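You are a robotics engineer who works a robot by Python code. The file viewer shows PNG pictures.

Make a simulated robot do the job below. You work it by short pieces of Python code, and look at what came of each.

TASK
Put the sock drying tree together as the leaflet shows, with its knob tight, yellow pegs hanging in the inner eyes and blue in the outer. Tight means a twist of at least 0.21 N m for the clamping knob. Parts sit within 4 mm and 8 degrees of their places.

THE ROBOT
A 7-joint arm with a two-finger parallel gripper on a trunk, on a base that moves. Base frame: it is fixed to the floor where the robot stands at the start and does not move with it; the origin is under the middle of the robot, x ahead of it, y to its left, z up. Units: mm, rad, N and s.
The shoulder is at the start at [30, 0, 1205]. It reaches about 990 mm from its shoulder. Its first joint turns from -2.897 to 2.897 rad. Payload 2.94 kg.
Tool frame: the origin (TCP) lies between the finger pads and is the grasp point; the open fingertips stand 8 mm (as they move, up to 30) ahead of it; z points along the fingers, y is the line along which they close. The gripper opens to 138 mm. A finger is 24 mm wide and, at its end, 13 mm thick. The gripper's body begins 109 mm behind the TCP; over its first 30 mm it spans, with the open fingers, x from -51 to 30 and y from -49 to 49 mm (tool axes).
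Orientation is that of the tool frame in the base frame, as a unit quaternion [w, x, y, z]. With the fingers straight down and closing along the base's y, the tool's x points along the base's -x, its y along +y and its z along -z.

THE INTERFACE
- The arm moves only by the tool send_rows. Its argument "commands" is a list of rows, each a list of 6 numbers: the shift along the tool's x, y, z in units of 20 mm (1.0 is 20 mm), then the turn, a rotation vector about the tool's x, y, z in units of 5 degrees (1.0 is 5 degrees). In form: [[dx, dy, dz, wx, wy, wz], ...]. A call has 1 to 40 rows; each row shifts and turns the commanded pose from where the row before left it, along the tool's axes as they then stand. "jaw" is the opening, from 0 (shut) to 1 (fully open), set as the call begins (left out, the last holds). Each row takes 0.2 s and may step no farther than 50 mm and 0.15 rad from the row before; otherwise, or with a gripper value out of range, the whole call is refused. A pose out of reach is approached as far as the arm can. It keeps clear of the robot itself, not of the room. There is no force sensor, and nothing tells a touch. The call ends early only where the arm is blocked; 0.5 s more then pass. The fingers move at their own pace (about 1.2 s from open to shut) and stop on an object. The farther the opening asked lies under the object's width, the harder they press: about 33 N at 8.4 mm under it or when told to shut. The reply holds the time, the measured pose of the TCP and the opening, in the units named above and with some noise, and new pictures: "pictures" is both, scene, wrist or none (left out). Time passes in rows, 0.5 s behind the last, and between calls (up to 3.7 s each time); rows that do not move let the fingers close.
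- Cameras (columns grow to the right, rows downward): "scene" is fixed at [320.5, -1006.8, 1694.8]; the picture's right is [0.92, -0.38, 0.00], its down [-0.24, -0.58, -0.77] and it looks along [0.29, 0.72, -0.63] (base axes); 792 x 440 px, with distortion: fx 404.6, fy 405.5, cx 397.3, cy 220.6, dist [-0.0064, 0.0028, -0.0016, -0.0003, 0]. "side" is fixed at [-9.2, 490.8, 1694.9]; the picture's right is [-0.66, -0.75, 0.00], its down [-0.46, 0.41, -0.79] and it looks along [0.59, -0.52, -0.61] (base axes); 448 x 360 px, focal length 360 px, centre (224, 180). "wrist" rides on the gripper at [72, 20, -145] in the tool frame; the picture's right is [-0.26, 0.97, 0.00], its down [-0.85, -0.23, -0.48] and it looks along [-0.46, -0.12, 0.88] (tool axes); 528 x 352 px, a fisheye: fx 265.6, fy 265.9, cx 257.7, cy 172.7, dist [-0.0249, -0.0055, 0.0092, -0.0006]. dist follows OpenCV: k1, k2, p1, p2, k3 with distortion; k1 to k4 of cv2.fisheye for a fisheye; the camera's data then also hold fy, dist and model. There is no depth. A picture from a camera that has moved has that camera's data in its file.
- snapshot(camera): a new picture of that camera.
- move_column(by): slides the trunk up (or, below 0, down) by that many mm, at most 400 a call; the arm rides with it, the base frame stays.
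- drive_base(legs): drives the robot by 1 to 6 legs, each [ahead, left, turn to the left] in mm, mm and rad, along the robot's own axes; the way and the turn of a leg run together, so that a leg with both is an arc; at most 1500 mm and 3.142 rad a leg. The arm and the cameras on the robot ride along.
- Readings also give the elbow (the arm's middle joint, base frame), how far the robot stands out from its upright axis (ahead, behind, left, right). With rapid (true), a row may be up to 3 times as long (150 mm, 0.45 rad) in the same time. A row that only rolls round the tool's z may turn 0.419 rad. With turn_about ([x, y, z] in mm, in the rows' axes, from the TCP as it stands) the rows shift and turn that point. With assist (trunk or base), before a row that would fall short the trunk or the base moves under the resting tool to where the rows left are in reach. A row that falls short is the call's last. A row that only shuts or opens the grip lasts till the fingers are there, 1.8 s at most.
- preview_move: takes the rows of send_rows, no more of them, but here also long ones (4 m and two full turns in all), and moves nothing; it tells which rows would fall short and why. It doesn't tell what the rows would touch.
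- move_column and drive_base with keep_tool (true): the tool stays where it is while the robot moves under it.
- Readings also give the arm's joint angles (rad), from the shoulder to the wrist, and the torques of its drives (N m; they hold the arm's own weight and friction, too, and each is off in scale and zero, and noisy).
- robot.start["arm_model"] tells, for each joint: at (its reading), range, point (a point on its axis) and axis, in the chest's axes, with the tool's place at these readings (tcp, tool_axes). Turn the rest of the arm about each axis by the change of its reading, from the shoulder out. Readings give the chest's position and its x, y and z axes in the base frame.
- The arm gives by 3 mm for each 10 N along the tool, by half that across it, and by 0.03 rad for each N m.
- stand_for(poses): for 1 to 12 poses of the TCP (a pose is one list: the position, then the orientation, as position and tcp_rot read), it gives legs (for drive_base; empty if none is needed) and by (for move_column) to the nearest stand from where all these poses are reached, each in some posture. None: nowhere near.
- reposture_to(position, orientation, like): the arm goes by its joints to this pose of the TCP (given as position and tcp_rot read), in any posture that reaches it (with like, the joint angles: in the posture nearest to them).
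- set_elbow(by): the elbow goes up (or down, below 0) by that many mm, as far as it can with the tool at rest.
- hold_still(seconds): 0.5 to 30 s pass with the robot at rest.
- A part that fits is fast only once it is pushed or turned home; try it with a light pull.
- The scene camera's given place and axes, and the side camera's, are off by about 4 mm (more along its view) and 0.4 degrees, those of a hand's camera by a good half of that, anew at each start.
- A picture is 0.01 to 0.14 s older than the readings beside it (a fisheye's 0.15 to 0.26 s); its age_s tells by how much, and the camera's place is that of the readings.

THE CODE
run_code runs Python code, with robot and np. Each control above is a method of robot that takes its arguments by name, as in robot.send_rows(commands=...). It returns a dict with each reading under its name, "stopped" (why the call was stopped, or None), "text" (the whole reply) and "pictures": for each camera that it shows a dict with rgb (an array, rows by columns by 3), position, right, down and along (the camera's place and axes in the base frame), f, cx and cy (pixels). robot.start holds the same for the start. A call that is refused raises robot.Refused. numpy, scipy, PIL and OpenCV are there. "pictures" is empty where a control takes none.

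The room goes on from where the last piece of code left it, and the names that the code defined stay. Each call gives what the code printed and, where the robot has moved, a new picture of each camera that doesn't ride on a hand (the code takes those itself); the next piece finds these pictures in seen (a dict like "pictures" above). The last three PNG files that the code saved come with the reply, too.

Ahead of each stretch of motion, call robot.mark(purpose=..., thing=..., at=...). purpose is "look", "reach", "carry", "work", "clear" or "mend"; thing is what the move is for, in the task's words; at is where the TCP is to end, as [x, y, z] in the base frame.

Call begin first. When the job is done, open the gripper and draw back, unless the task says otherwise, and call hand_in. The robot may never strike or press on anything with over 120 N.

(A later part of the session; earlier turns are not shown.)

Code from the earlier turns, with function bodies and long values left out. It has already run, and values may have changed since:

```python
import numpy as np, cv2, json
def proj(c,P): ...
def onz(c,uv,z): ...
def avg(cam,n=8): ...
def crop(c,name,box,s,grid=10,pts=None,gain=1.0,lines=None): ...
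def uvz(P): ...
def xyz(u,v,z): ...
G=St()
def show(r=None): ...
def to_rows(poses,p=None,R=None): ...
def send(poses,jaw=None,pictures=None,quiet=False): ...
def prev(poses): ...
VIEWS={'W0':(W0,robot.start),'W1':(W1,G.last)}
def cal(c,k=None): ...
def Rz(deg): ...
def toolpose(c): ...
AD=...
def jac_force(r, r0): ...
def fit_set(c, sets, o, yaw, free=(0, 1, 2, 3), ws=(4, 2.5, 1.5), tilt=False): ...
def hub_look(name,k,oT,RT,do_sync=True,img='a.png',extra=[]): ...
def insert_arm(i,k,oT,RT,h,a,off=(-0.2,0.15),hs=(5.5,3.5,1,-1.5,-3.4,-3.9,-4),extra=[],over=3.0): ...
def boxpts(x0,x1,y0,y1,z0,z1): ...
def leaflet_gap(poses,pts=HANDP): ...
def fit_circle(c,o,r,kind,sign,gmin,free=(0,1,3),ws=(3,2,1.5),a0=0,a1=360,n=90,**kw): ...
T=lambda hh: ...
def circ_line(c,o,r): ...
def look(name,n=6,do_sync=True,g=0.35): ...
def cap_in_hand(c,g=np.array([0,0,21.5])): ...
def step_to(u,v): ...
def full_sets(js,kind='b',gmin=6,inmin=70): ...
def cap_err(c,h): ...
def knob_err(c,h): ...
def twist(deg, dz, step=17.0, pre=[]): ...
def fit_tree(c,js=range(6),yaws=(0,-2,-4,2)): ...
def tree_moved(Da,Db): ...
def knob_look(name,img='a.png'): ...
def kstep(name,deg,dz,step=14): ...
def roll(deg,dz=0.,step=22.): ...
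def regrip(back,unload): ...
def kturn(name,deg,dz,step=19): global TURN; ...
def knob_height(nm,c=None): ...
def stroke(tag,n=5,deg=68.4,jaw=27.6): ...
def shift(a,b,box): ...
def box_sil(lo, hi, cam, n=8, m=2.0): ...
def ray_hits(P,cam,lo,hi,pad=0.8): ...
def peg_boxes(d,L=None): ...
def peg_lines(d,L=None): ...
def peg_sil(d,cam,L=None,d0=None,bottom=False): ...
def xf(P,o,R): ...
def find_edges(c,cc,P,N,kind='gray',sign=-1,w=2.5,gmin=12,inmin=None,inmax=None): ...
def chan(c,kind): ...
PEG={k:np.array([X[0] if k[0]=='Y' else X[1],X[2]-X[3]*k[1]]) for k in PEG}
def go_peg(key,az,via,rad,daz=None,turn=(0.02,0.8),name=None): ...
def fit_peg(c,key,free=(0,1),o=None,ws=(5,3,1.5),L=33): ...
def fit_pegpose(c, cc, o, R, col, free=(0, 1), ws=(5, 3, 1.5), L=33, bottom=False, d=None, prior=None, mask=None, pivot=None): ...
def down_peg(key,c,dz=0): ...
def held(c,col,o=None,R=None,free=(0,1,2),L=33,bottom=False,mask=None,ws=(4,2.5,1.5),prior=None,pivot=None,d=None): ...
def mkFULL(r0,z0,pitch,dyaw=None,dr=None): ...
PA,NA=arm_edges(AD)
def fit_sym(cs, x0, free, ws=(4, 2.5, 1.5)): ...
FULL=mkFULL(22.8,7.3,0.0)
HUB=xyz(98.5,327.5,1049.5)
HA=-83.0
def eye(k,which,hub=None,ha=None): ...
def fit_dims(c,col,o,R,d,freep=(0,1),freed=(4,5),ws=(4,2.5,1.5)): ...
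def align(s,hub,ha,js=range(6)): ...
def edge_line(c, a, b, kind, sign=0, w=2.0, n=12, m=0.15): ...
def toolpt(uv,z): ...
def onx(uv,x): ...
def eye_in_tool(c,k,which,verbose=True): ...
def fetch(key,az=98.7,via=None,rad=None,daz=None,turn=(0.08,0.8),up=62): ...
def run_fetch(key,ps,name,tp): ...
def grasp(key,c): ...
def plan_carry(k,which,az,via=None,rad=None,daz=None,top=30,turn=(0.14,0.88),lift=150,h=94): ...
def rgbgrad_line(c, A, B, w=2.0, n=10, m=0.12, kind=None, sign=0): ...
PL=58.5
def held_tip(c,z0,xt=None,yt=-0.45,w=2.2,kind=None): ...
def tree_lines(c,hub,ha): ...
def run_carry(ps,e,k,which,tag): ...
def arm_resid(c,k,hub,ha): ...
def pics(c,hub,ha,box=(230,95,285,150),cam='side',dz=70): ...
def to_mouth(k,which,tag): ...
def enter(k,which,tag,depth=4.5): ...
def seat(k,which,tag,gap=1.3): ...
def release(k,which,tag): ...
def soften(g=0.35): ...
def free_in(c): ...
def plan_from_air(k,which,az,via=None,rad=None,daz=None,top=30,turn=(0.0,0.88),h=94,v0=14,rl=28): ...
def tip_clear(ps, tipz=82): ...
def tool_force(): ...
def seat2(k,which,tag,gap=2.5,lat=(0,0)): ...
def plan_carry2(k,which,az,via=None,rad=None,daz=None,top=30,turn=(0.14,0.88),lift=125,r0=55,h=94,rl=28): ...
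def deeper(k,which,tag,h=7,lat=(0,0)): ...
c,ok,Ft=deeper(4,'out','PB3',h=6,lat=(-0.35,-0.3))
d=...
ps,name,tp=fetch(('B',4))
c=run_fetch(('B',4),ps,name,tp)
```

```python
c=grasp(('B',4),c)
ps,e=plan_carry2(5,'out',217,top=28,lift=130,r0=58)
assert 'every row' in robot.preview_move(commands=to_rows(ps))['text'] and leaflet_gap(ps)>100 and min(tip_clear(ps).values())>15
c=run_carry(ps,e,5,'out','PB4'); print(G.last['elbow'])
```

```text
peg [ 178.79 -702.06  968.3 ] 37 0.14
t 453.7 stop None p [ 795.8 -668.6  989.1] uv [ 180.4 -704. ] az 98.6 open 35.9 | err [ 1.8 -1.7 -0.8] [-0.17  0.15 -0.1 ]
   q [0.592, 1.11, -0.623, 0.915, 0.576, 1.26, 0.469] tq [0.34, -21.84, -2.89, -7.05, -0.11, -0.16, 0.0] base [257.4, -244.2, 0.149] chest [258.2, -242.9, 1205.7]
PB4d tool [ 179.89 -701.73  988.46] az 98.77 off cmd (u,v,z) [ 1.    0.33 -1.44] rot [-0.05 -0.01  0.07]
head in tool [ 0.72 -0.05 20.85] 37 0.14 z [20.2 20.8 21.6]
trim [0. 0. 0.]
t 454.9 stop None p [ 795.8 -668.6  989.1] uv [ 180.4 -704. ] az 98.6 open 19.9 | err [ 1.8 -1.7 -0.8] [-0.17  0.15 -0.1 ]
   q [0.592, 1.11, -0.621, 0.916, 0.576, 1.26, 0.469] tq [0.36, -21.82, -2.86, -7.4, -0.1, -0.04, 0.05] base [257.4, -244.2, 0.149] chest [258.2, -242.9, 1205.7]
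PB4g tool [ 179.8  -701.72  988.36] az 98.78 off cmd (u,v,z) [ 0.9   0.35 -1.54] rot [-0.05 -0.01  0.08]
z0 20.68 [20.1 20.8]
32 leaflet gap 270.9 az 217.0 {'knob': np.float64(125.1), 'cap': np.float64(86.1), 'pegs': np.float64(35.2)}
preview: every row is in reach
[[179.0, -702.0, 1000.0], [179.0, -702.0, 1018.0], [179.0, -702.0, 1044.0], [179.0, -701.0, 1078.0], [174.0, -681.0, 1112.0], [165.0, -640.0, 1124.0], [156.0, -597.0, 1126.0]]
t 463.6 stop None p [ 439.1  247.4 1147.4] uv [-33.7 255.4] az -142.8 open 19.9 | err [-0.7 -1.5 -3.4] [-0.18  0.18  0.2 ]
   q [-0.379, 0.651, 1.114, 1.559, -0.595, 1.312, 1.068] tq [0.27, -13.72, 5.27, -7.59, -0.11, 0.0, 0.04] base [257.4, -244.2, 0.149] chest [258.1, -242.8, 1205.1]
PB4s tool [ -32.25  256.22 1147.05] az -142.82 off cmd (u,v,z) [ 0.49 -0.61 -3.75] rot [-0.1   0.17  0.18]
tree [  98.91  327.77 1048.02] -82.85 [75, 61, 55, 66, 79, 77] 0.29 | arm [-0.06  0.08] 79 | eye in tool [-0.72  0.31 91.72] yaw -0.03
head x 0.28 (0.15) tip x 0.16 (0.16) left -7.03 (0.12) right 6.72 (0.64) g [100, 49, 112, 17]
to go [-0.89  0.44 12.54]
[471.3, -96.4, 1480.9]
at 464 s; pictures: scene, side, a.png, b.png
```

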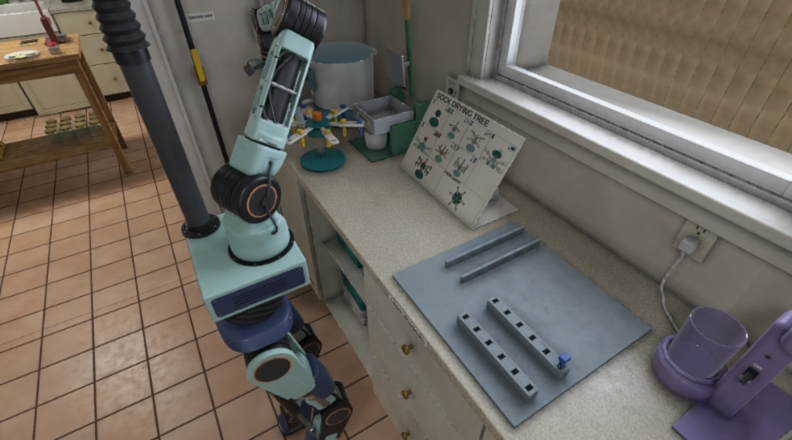

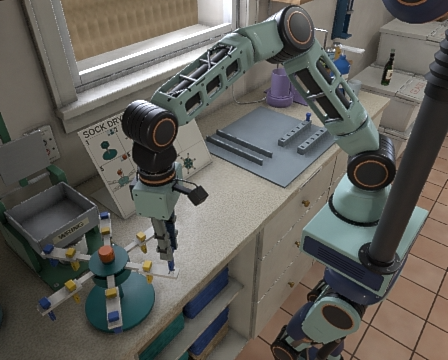

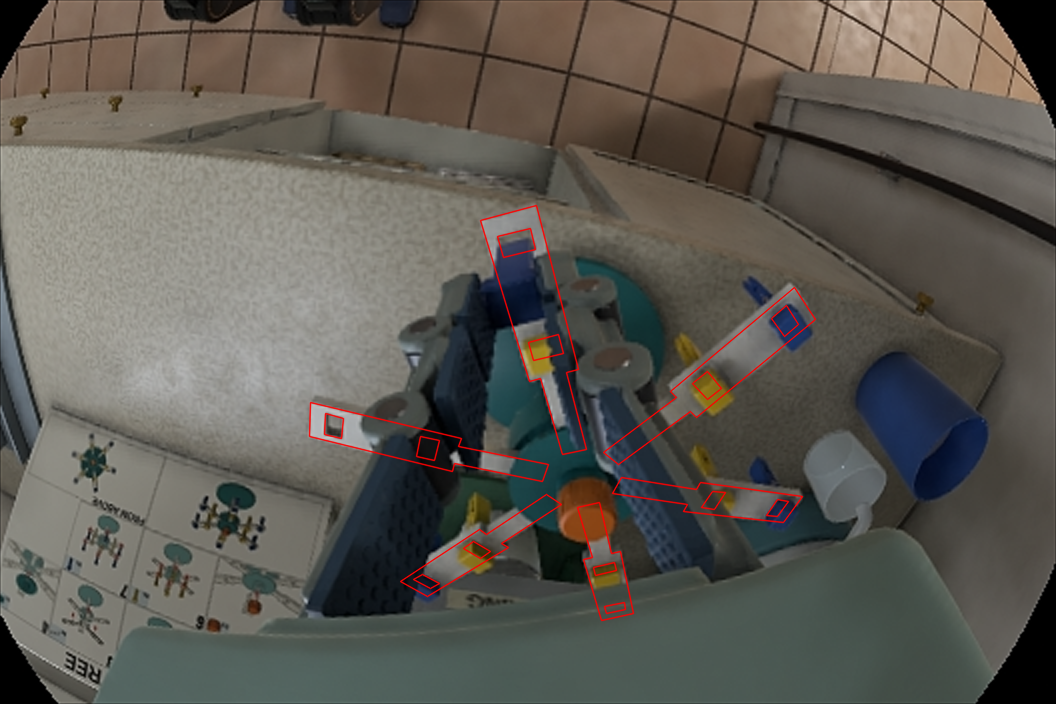

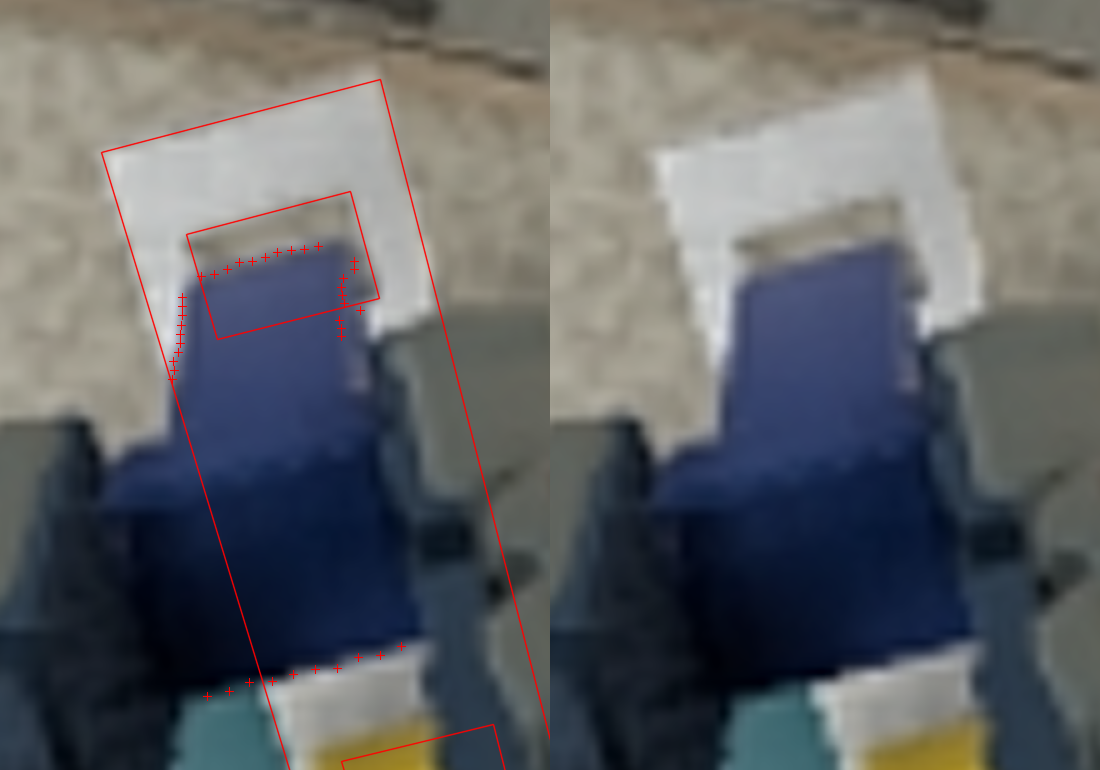

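```python
G.tip=np.array([0.5,-0.15,G.z0+PL]); G.xh=0.6
G.Et[2]-=0.3; soften()
c=to_mouth(5,'out','PB4'); show()
```

```text
PB4m tool [ -30.87  257.61 1138.99] az -142.83 off cmd (u,v,z) [0.75 0.74 1.18] rot [-0.03  0.09  0.13]
tree [ 101.27  328.34 1048.87] -82.93 [77, 62, 46, 51, 68, 71] 0.25 | arm [0.02 0.13] 73 | eye in tool [-1.04 -0.75 82.81] yaw -0.10
to go [-1.54 -0.6   3.63]
t 464.5 stop None p [ 441.4  248.  1138.3] uv [-31.3 255.7] az -142.8 open 19.9 | err [ 0.5 -1.1  0.5] [-0.15  0.12  0.15]
   q [-0.38, 0.66, 1.103, 1.571, -0.602, 1.293, 1.072] tq [0.61, -13.36, 5.35, -7.15, -0.03, -0.14, -0.03] base [257.4, -244.2, 0.149] chest [258.3, -242.8, 1205.1]
at 465 s; pictures: scene, side, a.png
```

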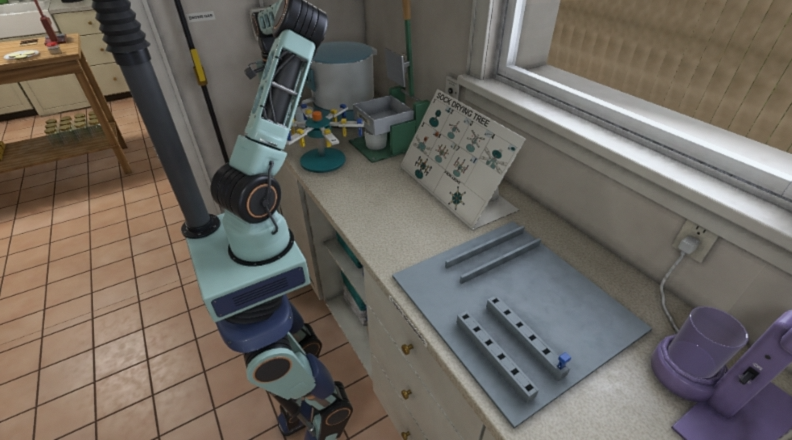

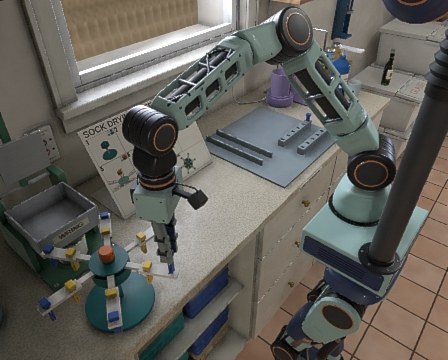

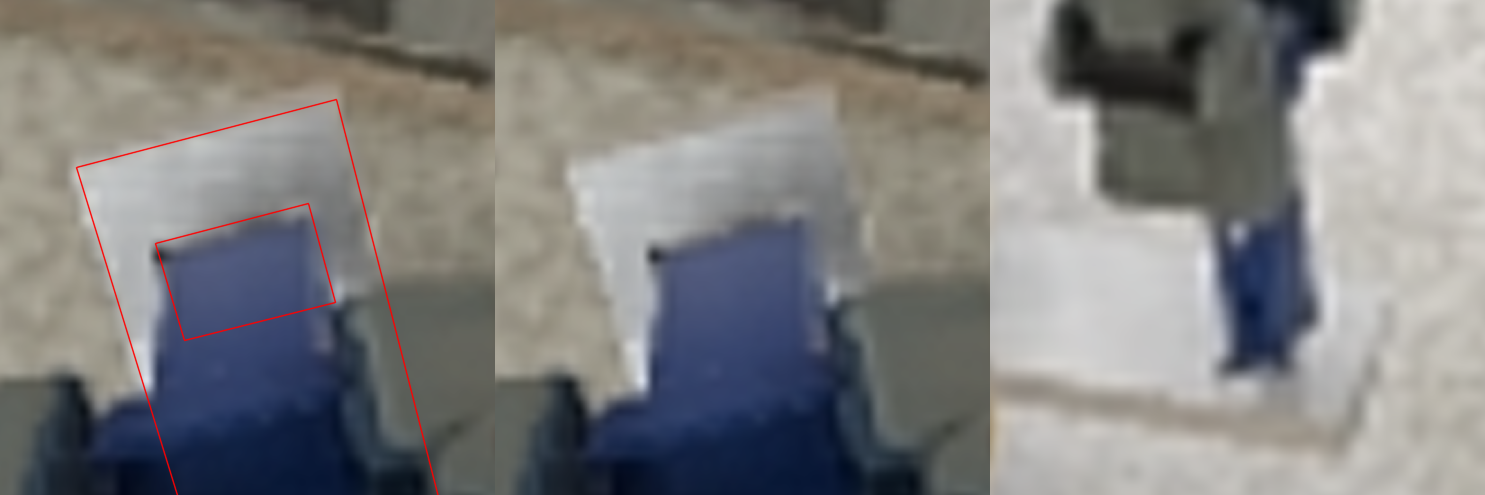

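```python
s=avg('side',10); s0=VIEWS['PY5s_side'][0]
for nm,bx in (('knob',(96,243,118,264)),('base rim',(118,312,150,334)),('base left',(82,300,100,330)),('k0 tip',(150,218,168,232)),('wringer',(40,215,90,245))): print(nm,shift(s0,s,bx))
hub,ha,_,_=fit_tree(c,yaws=(0,)); arm_resid(c,5,hub,ha); arm_resid(VIEWS['PB4s'][0],5,*fit_tree(VIEWS['PB4s'][0],yaws=(0,))[:2])
```

```text
knob (array([0.2 , 0.12], dtype=float32), 0.954)
base rim (array([-0.2 , -0.16], dtype=float32), 0.885)
base left (array([ 0.08, -0.09], dtype=float32), 0.987)
k0 tip (array([nan, nan]), 0)
wringer (array([ 0.05, -0.12], dtype=float32), 0.964)
end 0.09(7) | side+ 0.25(23) | side- -0.06(15) | in x+1 2.02(3) | in x-1 0.11(2) | out x+1 -0.32(7) | out y+1 0.80(3) | out y-1 0.39(2)
end -0.17(10) | side+ 0.16(21) | side- 0.29(15) | in x+1 1.22(2) | in x-1 1.38(2) | out x+1 -0.02(7) | out y+1 0.77(2) | out y-1 0.08(4)
at 465 s; pictures: none, as the robot has not moved
```

```python
d=G.Et-G.tip; R=G.cR; l=np.array([-1.25,-0.4,0.9]); send([(G.cp+R@(l*0.8),R),(G.cp+R@l,R)],quiet=True)
c=look('PB4m2',do_sync=False); G.r0=G.last; G.c0=c; G.Et,G.yaw,hub,ha=eye_in_tool(c,5,'out'); print('to go',(G.Et-G.tip).round(2)); pics(c,hub,ha); show()
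```

```text
PB4m2 tool [ -29.58  256.69 1137.62] az -142.81 off cmd (u,v,z) [ 0.76 -0.43  0.71] rot [-0.    0.16  0.15]
tree [ 100.89  326.81 1048.82] -82.89 [79, 68, 48, 57, 67, 74] 0.30 | arm [-0.01  0.09] 73 | eye in tool [ 0.65 -0.63 81.5 ] yaw -0.08
to go [ 0.15 -0.48  2.32]
t 465.4 stop None p [ 441.9  248.7 1138.9] uv [-30.7 256.3] az -142.8 open 19.9 | err [-0.2 -0.9  2. ] [-0.15  0.12  0.15]
   q [-0.382, 0.663, 1.101, 1.569, -0.606, 1.292, 1.07] tq [0.47, -13.77, 5.47, -7.07, -0.07, -0.08, -0.01] base [257.4, -244.3, 0.149] chest [258.3, -242.9, 1205.1]
at 465 s; pictures: scene, side, a.png
```

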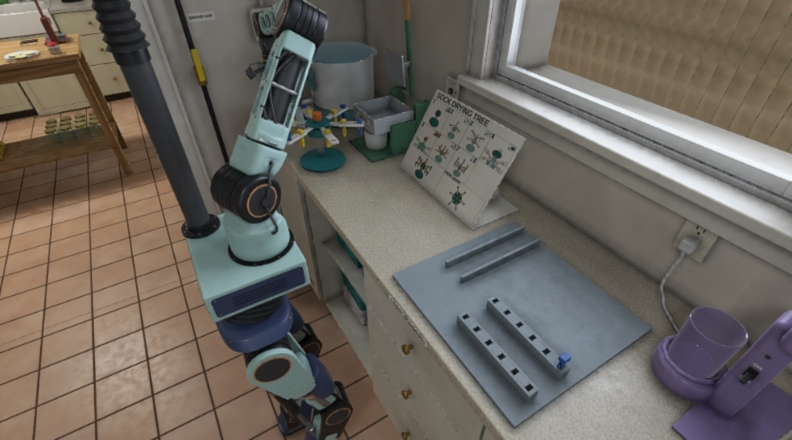

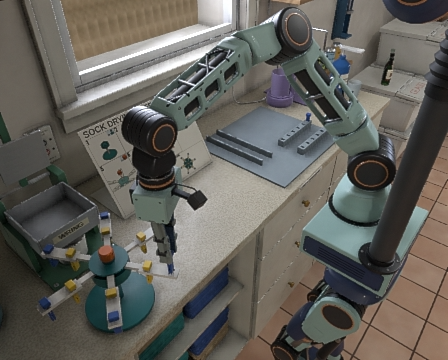

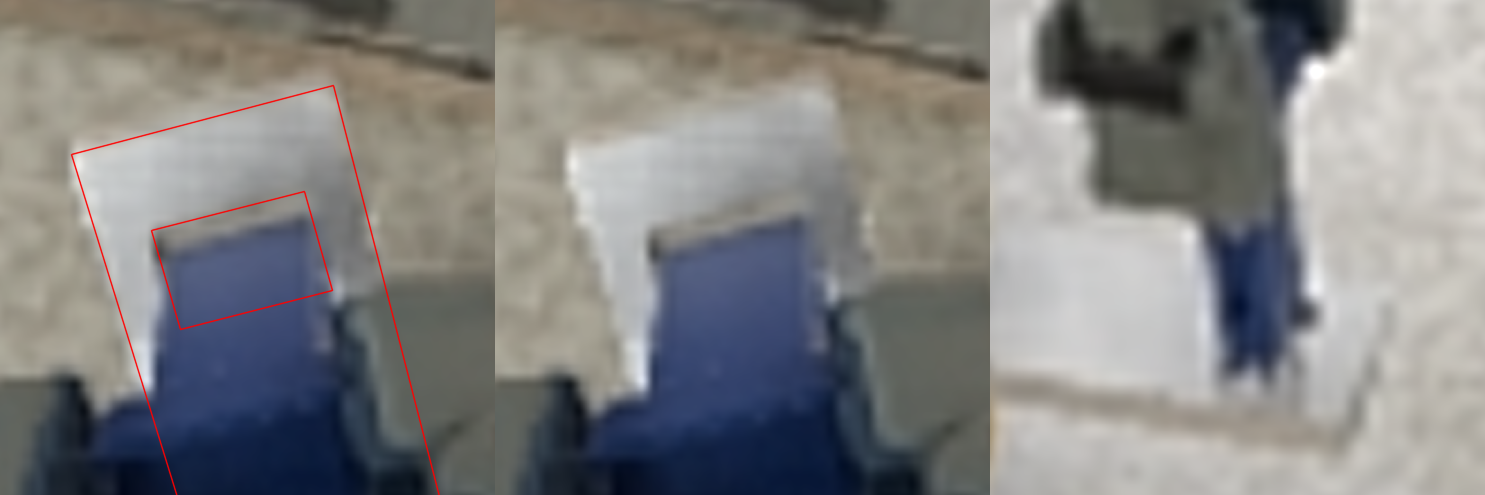

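```python
def finish(k,tag,xh,hubtol=3.5):
    c=enter(k,'out',tag,depth=4.8); Ft=tool_force(); print(Ft); d=G.Et-G.tip
    if not(jac_force(G.last,G.r0)[2]<2.5 and np.hypot(*Ft[:2])<2 and d[2]<-2.6 and np.abs(d[:2]).max()<1.0): print('check'); return c
    c,ok,Ft=deeper(k,'out',tag,h=6,lat=d[:2]*0.4+Ft[:2]*0.25); d=G.Et-G.tip
    if not(jac_force(G.last,G.r0)[2]<2.5 and np.hypot(*Ft[:2])<2.5 and d[2]<-7 and np.abs(d[:2]).max()<1.2): print('check'); return c
    d=G.Et-np.array([xh,-0.4,0]); return seat2(k,'out',tag,lat=d[:2]*0.5+Ft[:2]*0.25,gap=2.2)
c=finish(5,'PB4',0.6)
```

```text
PB4n tool [ -31.25  255.61 1130.17] az -142.90 off cmd (u,v,z) [-1.06 -1.23  0.38] rot [-0.09  0.25  0.06]
tree [  98.86  325.65 1045.88] -82.97 [84, 72, 40, 58, 80, 69] 0.30 | arm [-0.24  0.14] 70 | eye in tool [ 0.61 -0.35 76.99] yaw -0.07
F [-0.4  0.6 -0.9] to go [ 0.11 -0.2  -2.19] head shift (array([-0.03, -0.01], dtype=float32), 0.998)
[ 0.1 -0.1  0.3]
check
at 466 s; pictures: scene, side, a.png
```

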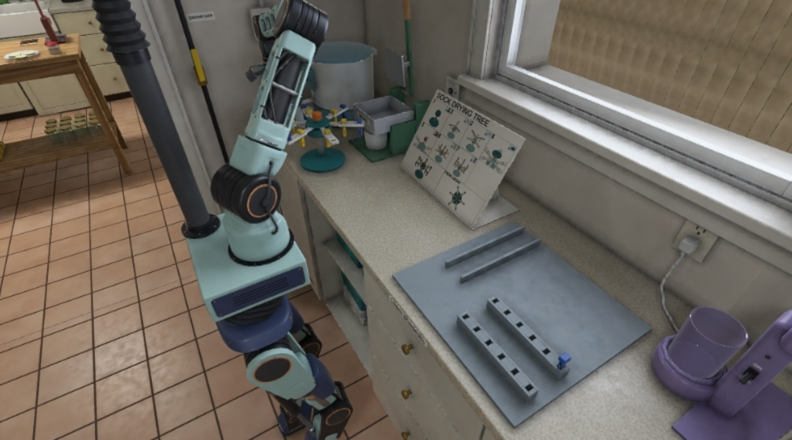

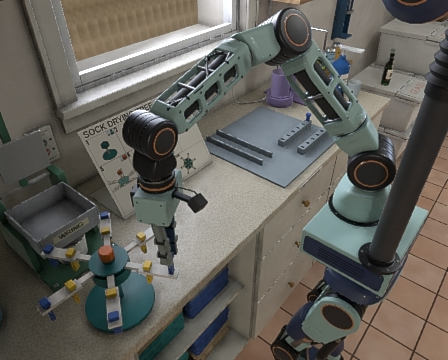

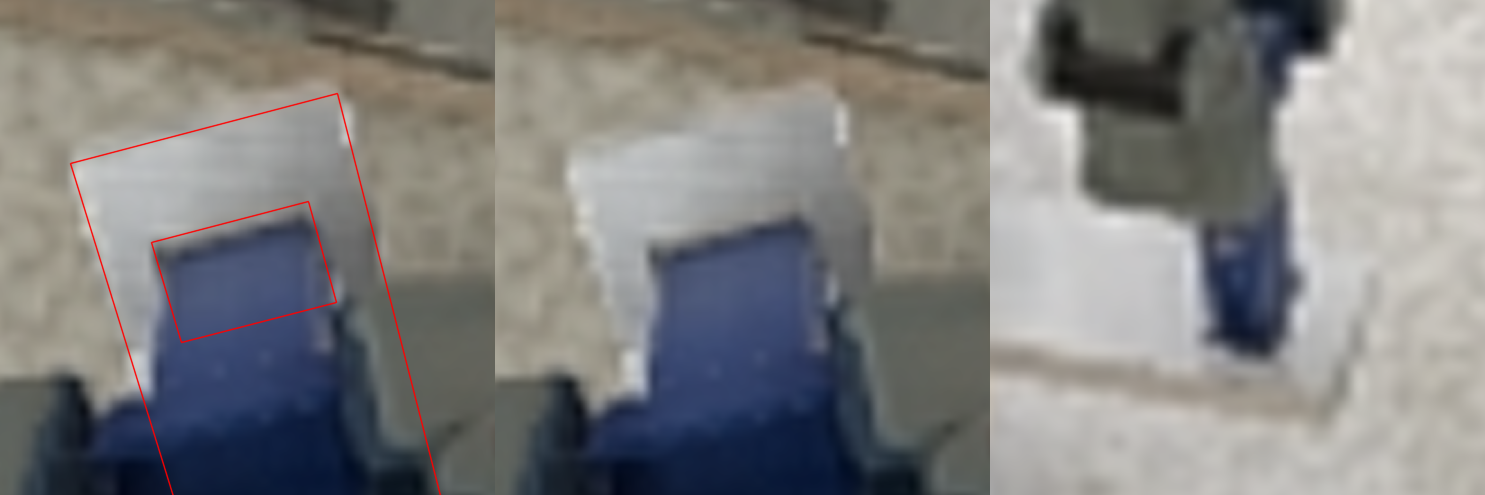

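```python
def finish2(k,tag,xh,lat=(0,0)):
    c,ok,Ft=deeper(k,'out',tag,h=6,lat=lat); d=G.Et-G.tip
    if not(jac_force(G.last,G.r0)[2]<2.5 and np.hypot(*Ft[:2])<2.5 and d[2]<-7 and np.abs(d[:2]).max()<1.2): print('check'); return c
    d=G.Et-np.array([xh,-0.4,0]); return seat2(k,'out',tag,lat=d[:2]*0.5+Ft[:2]*0.25,gap=2.2)
c=finish2(5,'PB4',0.6,lat=(0.1,-0.05))
```

```text
PB4o tool [ -30.65  255.98 1124.12] az -142.80 off cmd (u,v,z) [-0.38 -0.77  0.33] rot [-0.07  0.22  0.15]
tree [  99.73  327.34 1045.23] -82.93 [83, 79, 28, 50, 76, 70] 0.31 | arm [-0.09  0.24] 71 | eye in tool [-0.03  0.49 71.58] yaw -0.12
F [-0.1 -0.4  0.5] tool [ 0.  -0.  -0.4] to go [-0.53  0.64 -7.6 ] (array([-0.02, -0.01], dtype=float32), 0.998)
[-0.31  0.45 37.63]
PB4p tool [ -30.58  256.79 1087.82] az -142.79 off cmd (u,v,z) [-0.34 -0.48  1.67] rot [0.   0.16 0.17]
tree [  98.92  327.78 1047.93] -82.93 [88, 25, 0, 30, 72, 79] 0.32 | arm [1.79 0.14] 85 | eye in tool [ 3.05  0.73 32.6 ] yaw -0.14
F [0.8 1.4 0.5] tool [ 0.1 -0.1 -1.6] gap 1.92 by height 1.28
at 468 s; pictures: scene, side, a.png
```

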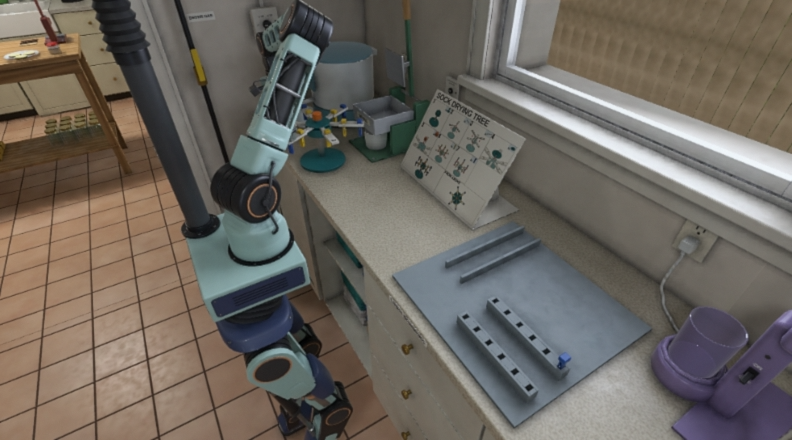

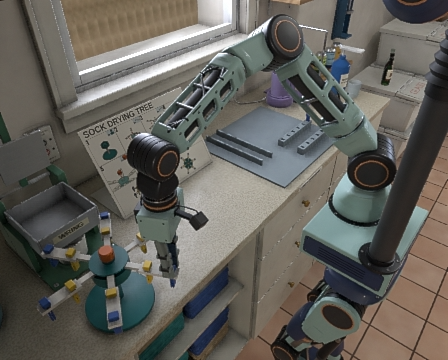

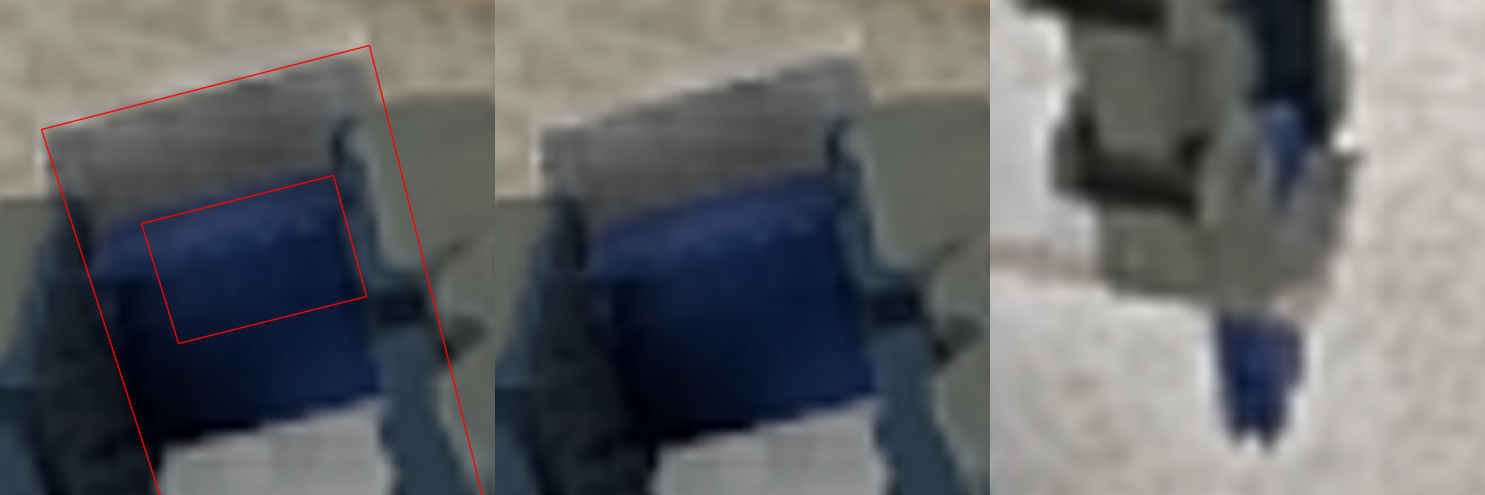

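```python
c=release(5,'out','PB4'); G.placed.append((5,'out'))
ps,name,tp=fetch(('B',5),via=[xyz(120,-130,1135)],rad=[250]); prev(ps); print([uvz(p).round(0).tolist() for p,R in ps[:12]])
assert 'every row' in robot.preview_move(commands=to_rows(ps))['text'] and leaflet_gap(ps)>100
c=run_fetch(('B',5),ps,name,tp); print(G.last['elbow'])
```

```text
PB4r tool [ -31.29  256.9  1086.12] az -142.81 off cmd (u,v,z) [-1.05 -0.36 -0.04] rot [-0.07  0.05  0.15]
tree [  98.09  327.85 1048.89] -82.78 [84, 27, 0, 26, 65, 84] 0.28 | arm [1.75 0.05] 96 | eye in tool [ 3.17  0.51 29.93] yaw 0.03
opening 35.9
31 leaflet gap 220.7
preview: every row is in reach
[[-31.0, 257.0, 1102.0], [-30.0, 254.0, 1129.0], [-19.0, 225.0, 1147.0], [-3.0, 184.0, 1146.0], [13.0, 144.0, 1144.0], [29.0, 103.0, 1143.0], [44.0, 63.0, 1141.0], [58.0, 22.0, 1140.0], [72.0, -19.0, 1138.0], [84.0, -61.0, 1135.0], [95.0, -102.0, 1133.0], [106.0, -144.0, 1130.0]]
t 475.5 stop None p [ 799.4 -707.8 1020.5] uv [ 178.  -743.3] az 98.9 open 35.9 | err [-1.6 -1.   2.9] [-0.06 -0.25  0.22]
   q [1.047, 1.199, 0.576, 0.586, -0.536, 1.436, 0.826] tq [0.24, -22.64, 2.91, -7.92, -0.04, -0.19, -0.04] base [257.4, -244.2, 0.149] chest [257.2, -242.2, 1204.0]
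PB5h tool [ 178.4  -742.4  1019.78] az 98.88 off cmd (u,v,z) [-1.4   0.1   2.18] rot [-0.01 -0.26  0.18]
peg [ 179.11 -741.82  968.3 ] 37 0.17
[517.9, -497.7, 1309.6]
at 476 s; pictures: scene, side, b.png, a.png
```

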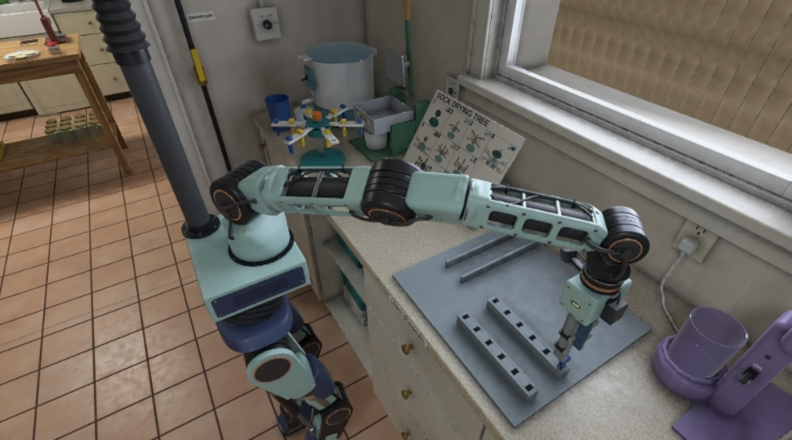

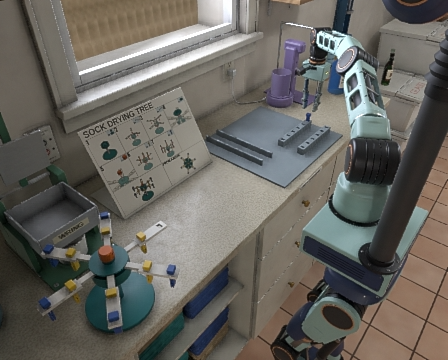

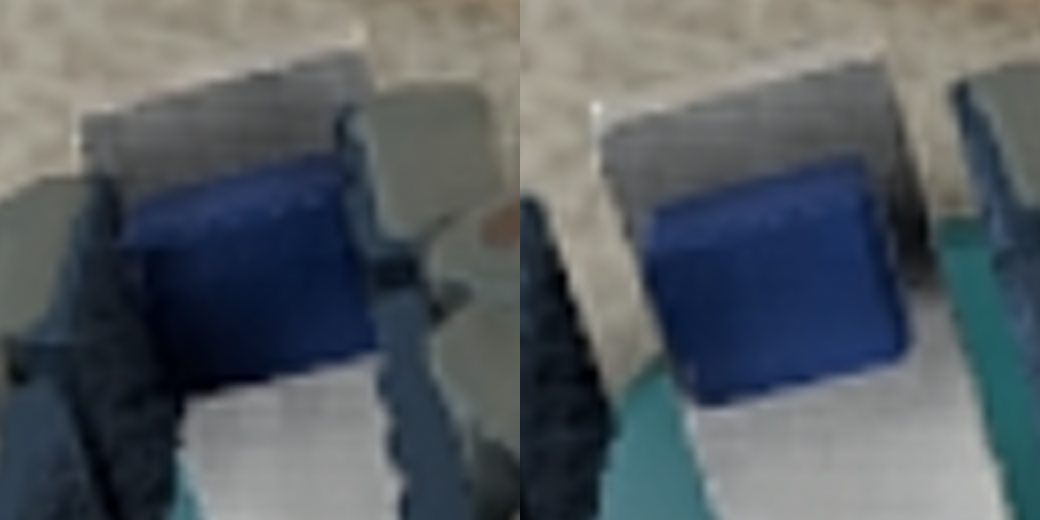

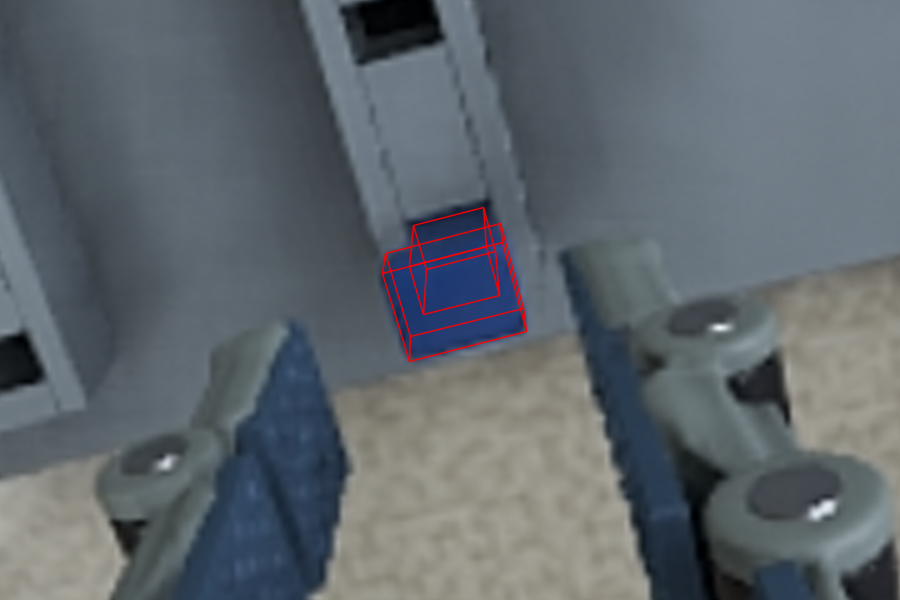

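```python
c=grasp(('B',5),c)
ps,e=plan_carry2(0,'out',97,top=28,lift=112,r0=48)
pe,Re=ps[-1]
for da in (-4,-8,-14):
    print(da,robot.preview_move(commands=to_rows(ps+[(pe-[0,0,62],Re),(pe-[0,0,62],Rz(da)@Re)]))['text'][:160])
```

```text
peg [ 179.11 -741.82  968.3 ] 37 0.17
t 476.9 stop None p [ 800.8 -707.3  990.7] uv [ 179.5 -743. ] az 98.9 open 35.9 | err [ 0.4 -1.1  0.8] [-0.06 -0.25  0.22]
   q [1.051, 1.225, 0.562, 0.625, -0.536, 1.375, 0.836] tq [0.61, -23.82, 2.88, -7.44, -0.1, -0.16, 0.08] base [257.4, -244.2, 0.149] chest [257.2, -242.2, 1204.0]
PB5d tool [ 180.82 -741.09  988.84] az 98.89 off cmd (u,v,z) [ 1.61  0.73 -1.06] rot [ 0.01 -0.33  0.19]
head in tool [ 0.03 -0.95 21.51] 37 0.14 z [20.5 22.4 21.6]
trim [0. 0. 0.]
t 478.1 stop None p [ 800.7 -707.5  990.7] uv [ 179.3 -743.2] az 98.4 open 20.0 | err [ 0.3 -1.3  0.8] [ 0.01 -0.16 -0.26]
   q [1.051, 1.225, 0.56, 0.625, -0.534, 1.375, 0.845] tq [0.44, -23.16, 3.07, -7.57, -0.09, -0.07, -0.02] base [257.4, -244.2, 0.149] chest [257.2, -242.3, 1204.0]
PB5g tool [ 180.53 -741.26  988.78] az 98.38 off cmd (u,v,z) [ 1.32  0.56 -1.12] rot [-0.1  -0.29 -0.32]
z0 21.48 [20.5 22.4]
31 leaflet gap 228.9 az 97.0 {'knob': np.float64(125.1), 'cap': np.float64(86.1), 'pegs': np.float64(35.2)}
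preview: every row is in reach
[[179.0, -742.0, 1000.0], [179.0, -742.0, 1017.0], [179.0, -742.0, 1042.0], [179.0, -739.0, 1074.0], [177.0, -713.0, 1102.0], [173.0, -671.0, 1108.0], [169.0, -628.0, 1111.0]]
-4 every row is in reach
-8 every row is in reach
-14 every row is in reach
at 478 s; pictures: scene, side, a.png
```

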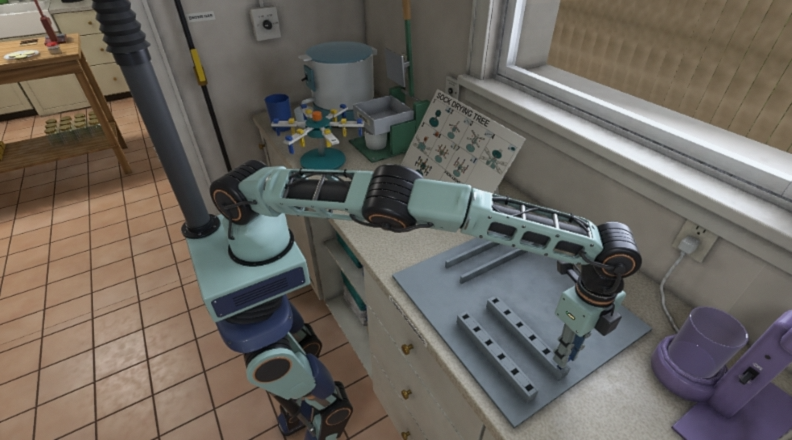

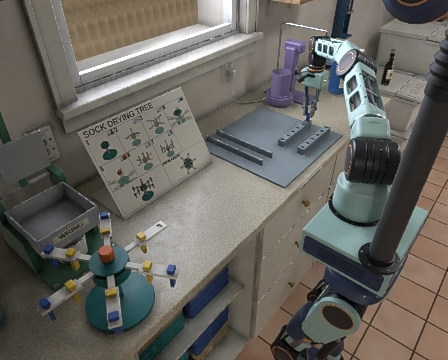

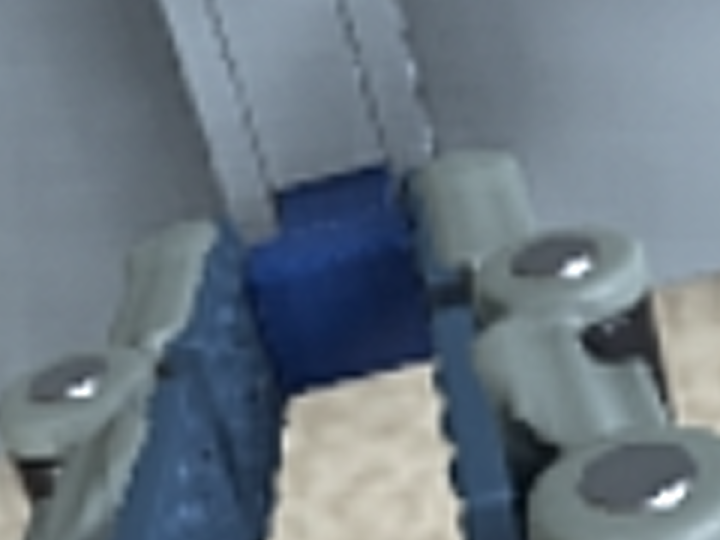

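```python
c=run_carry(ps,e,0,'out','PB5'); print(G.last['elbow'])
```

```text
t 484.5 stop None p [ 580.4  191.6 1148.9] uv [ 97.6 178.9] az 96.7 open 20.0 | err [ 3.4  0.9 -1.9] [-0.08 -0.09 -0.27]
   q [-0.199, 0.585, 0.922, 1.517, -0.478, 1.279, 2.78] tq [0.26, -14.1, 4.38, -7.55, -0.14, -0.14, -0.01] base [257.4, -244.2, 0.149] chest [257.7, -242.5, 1205.9]
PB5s tool [  97.15  178.63 1149.66] az 96.80 off cmd (u,v,z) [ 3.07  0.12 -1.14] rot [ 0.02 -0.08 -0.2 ]
tree [  97.37  326.68 1046.49] -82.71 [106, 44, 0, 0, 0, 72] 0.25 | arm [ 0.72 -0.01] 104 | eye in tool [-1.81 -3.54 95.87] yaw 0.49
head x -0.58 (0.17) tip x -0.50 (0.14) left -8.09 (0.27) right 6.74 (0.33) g [132, 78, 147, 93]
to go [-1.32 -2.35 15.89]
[482.5, -137.0, 1494.3]
at 485 s; pictures: scene, side, a.png, b.png
```

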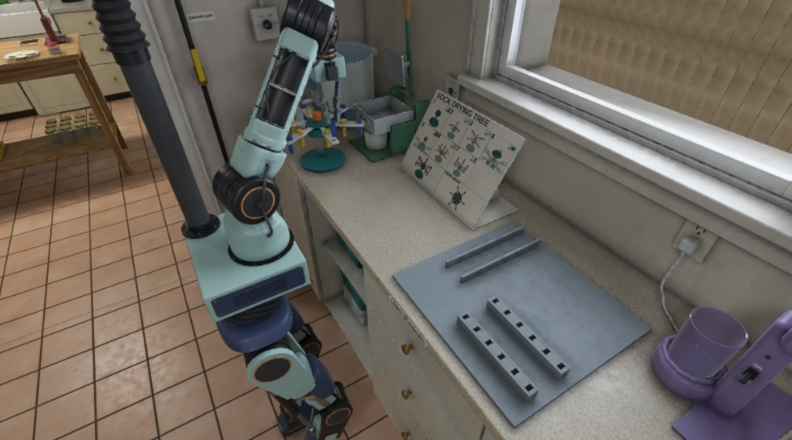

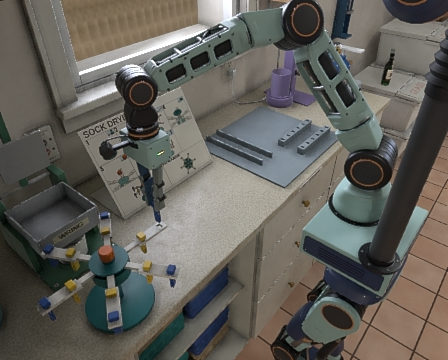

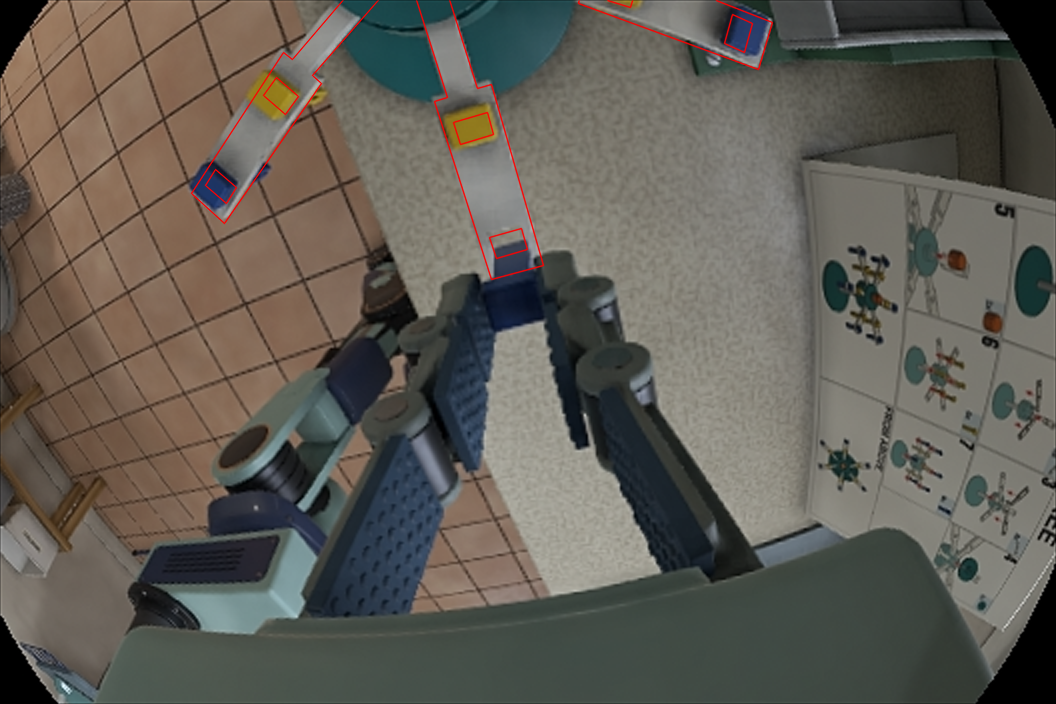

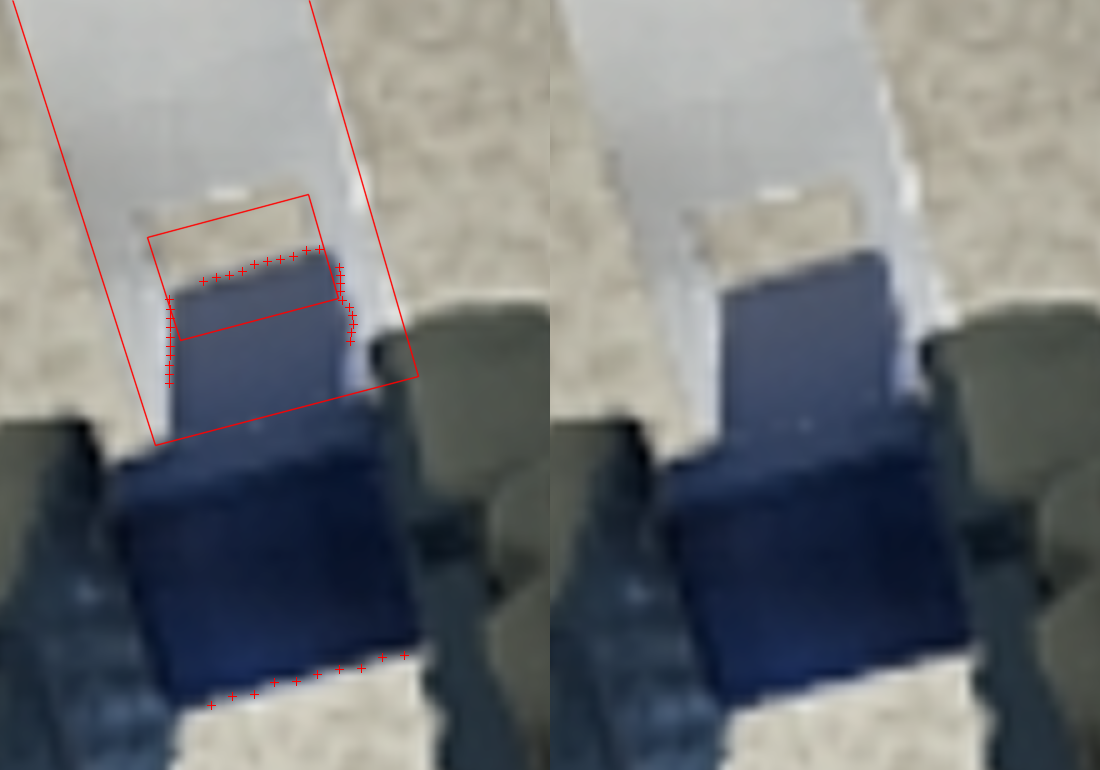

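```python
def sets2(kind='b',gmin=5,inmin=50,js=range(6)):
    out=[]
    for j in js:
        m=np.ones(len(PA),bool)
        for w,ex in (('in',AD[4]),('out',AD[5])):
            if (j,w) in G.placed: m&=~(np.abs(PA[:,0]-ex)<12)
        out.append((FULL[j][0]+PA[m]@FULL[j][1].T,NA[m]@FULL[j][1].T,dict(kind=kind,gmin=gmin,inmin=inmin),1.0))
    return out
def fit_tree(c,js=range(6),yaws=(0,)):
    best=None
    for dx,dy,dz in [(0,0,-1.3),(0,1.5,-1.3),(0,-1.5,-1.3),(1.5,0,-1.3),(-1.5,0,-1.3)]:
        r=fit_set(c,sets2(js=js),HUB+[dx,dy,dz],HA,ws=(3,2,1.5))
        if best is None or sum(r[2])/(0.1+r[3])>sum(best[2])/(0.1+best[3]): best=r
    return best
def eye_direct(c,k,hub,ha,w=2.5):
    # the eye's own near edge and the arm's sides, measured in the picture (any colour step), as offsets in the arm's frame
    cc=cal(c); o=hub+Rz(ha)@FULL[k][0]; Rk=Rz(ha+60*k); wn,wp,x1,x2,e1,e2,el,ew=AD; out={}
    for nm,A,B,ax in (('near',(e2-el/2,-ew/2+2,0),(e2-el/2,ew/2-2,0),0),('side+',(e1+16,wp/2,0),(e2+2,wp/2,0),1),('side-',(e1+16,-wp/2,0),(e2+2,-wp/2,0),1),('eye+',(e2-el/2+1,ew/2,0),(e2-1,ew/2,0),1),('eye-',(e2-el/2+1,-ew/2,0),(e2-1,-ew/2,0),1)):
        a,b=proj(cc,o+np.array([A,B])@Rk.T); res=[]
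        for kind in ('b','blue'):
            Q,g=edge_line(c,a,b,kind,w=w,n=10,m=0.05); res.append(np.median(((np.atleast_2d(onz(cc,Q,o[2]))-o)@Rk)[:,ax])-A[ax])
        out[nm]=np.round(res,2)
    return out
hub,ha,n,er=fit_tree(c); print(uvz(hub),ha,n,er); p,R=toolpose(c); print(R.T@(eye(0,'out',hub,ha)-p)); print(eye_direct(c,0,hub,ha))
crop(c,'a.png',(85,0,395,150),4,grid=0,gain=1.1,lines=tree_lines(c,hub,ha))
```

```text
[  97.11611589  326.61261164 1046.50420397] -82.62006640921209 [85, 21, 0, 0, 0, 40] 0.2125455972139655
[-1.16296416 -3.56135526 95.85276632]
{'near': array([-1.52, -1.91]), 'side+': array([-0.07, -0.02]), 'side-': array([-0.61, -0.42]), 'eye+': array([-0.01, -0.48]), 'eye-': array([-0.17,  0.32])}
at 485 s; pictures: a.png
```

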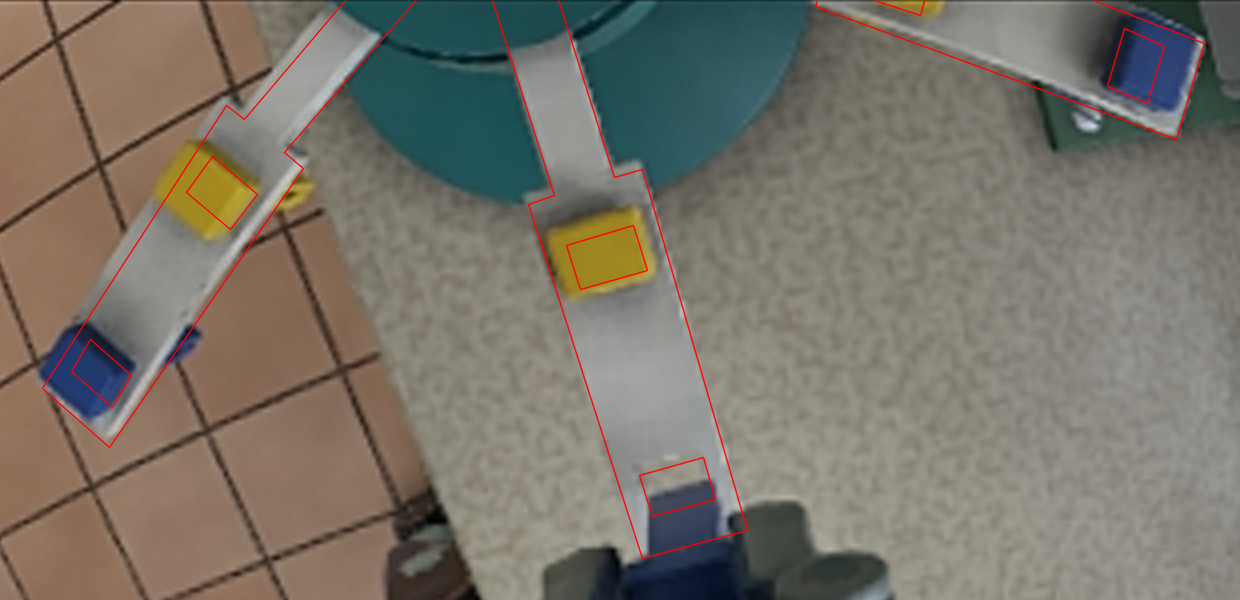

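```python
def eye_local(name,k,verbose=True):
    c,r=VIEWS[name]; p,R=toolpose(c); zr=r['position'][2]; hub,ha,n,er=fit_tree(c)
    hub=hub.copy(); zz=1048.2+0.5*(p[2]-zr)       # hub height in this picture's camera frame
    e0=eye(k,'out',hub,ha); cp_=cal(c)['position']; e1=cp_+(e0-cp_)*((zz+7.3-cp_[2])/(e0[2]-cp_[2])); hub+=e1-e0; Rk=Rz(ha+60*k)
    for w in (2.8,1.5):
        m=eye_direct(c,k,hub,ha,w=w); hub+=Rk@np.array([m['near'].mean(),0.5*(m['side+'].mean()+m['side-'].mean()),0])
    Et=R.T@(eye(k,'out',hub,ha)-p)
    if verbose: print(name,'eye in tool',Et.round(2),{a:b.tolist() for a,b in m.items()})
    return Et,hub,ha
pl=list(G.placed)
for nm,k in (('PB0m',2),('PB1m',3),('PB2m',1)):
    G.placed=[x for x in pl if x!=(k,'out')]; eye_local(nm,k)
G.placed=pl
Et,hub,ha=eye_local('PB5s',0)
crop(c,'a.png',(215,30,290,150),8,grid=0,gain=1.1,lines=tree_lines(c,hub,ha))
```

```text
PB0m eye in tool [-0.7  -0.49 83.29] {'near': [-1.3, 1.48], 'side+': [-0.3, 0.06], 'side-': [-0.38, -0.58], 'eye+': [-0.88, -1.7], 'eye-': [-1.34, -1.4]}
PB1m eye in tool [-0.5  -1.06 83.  ] {'near': [-1.34, 1.37], 'side+': [0.42, -0.15], 'side-': [-0.05, -0.18], 'eye+': [-0.54, -0.11], 'eye-': [-0.39, 0.9]}
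PB2m eye in tool [-3.49 -0.24 81.88] {'near': [1.73, 1.85], 'side+': [-0.15, -0.3], 'side-': [-0.16, 0.07], 'eye+': [0.14, -0.27], 'eye-': [-0.31, 0.3]}
PB5s eye in tool [ 1.07 -3.51 93.78] {'near': [0.25, -0.16], 'side+': [0.29, 0.16], 'side-': [0.07, 0.0], 'eye+': [0.44, -0.12], 'eye-': [-0.23, 0.64]}
at 485 s; pictures: a.png
```

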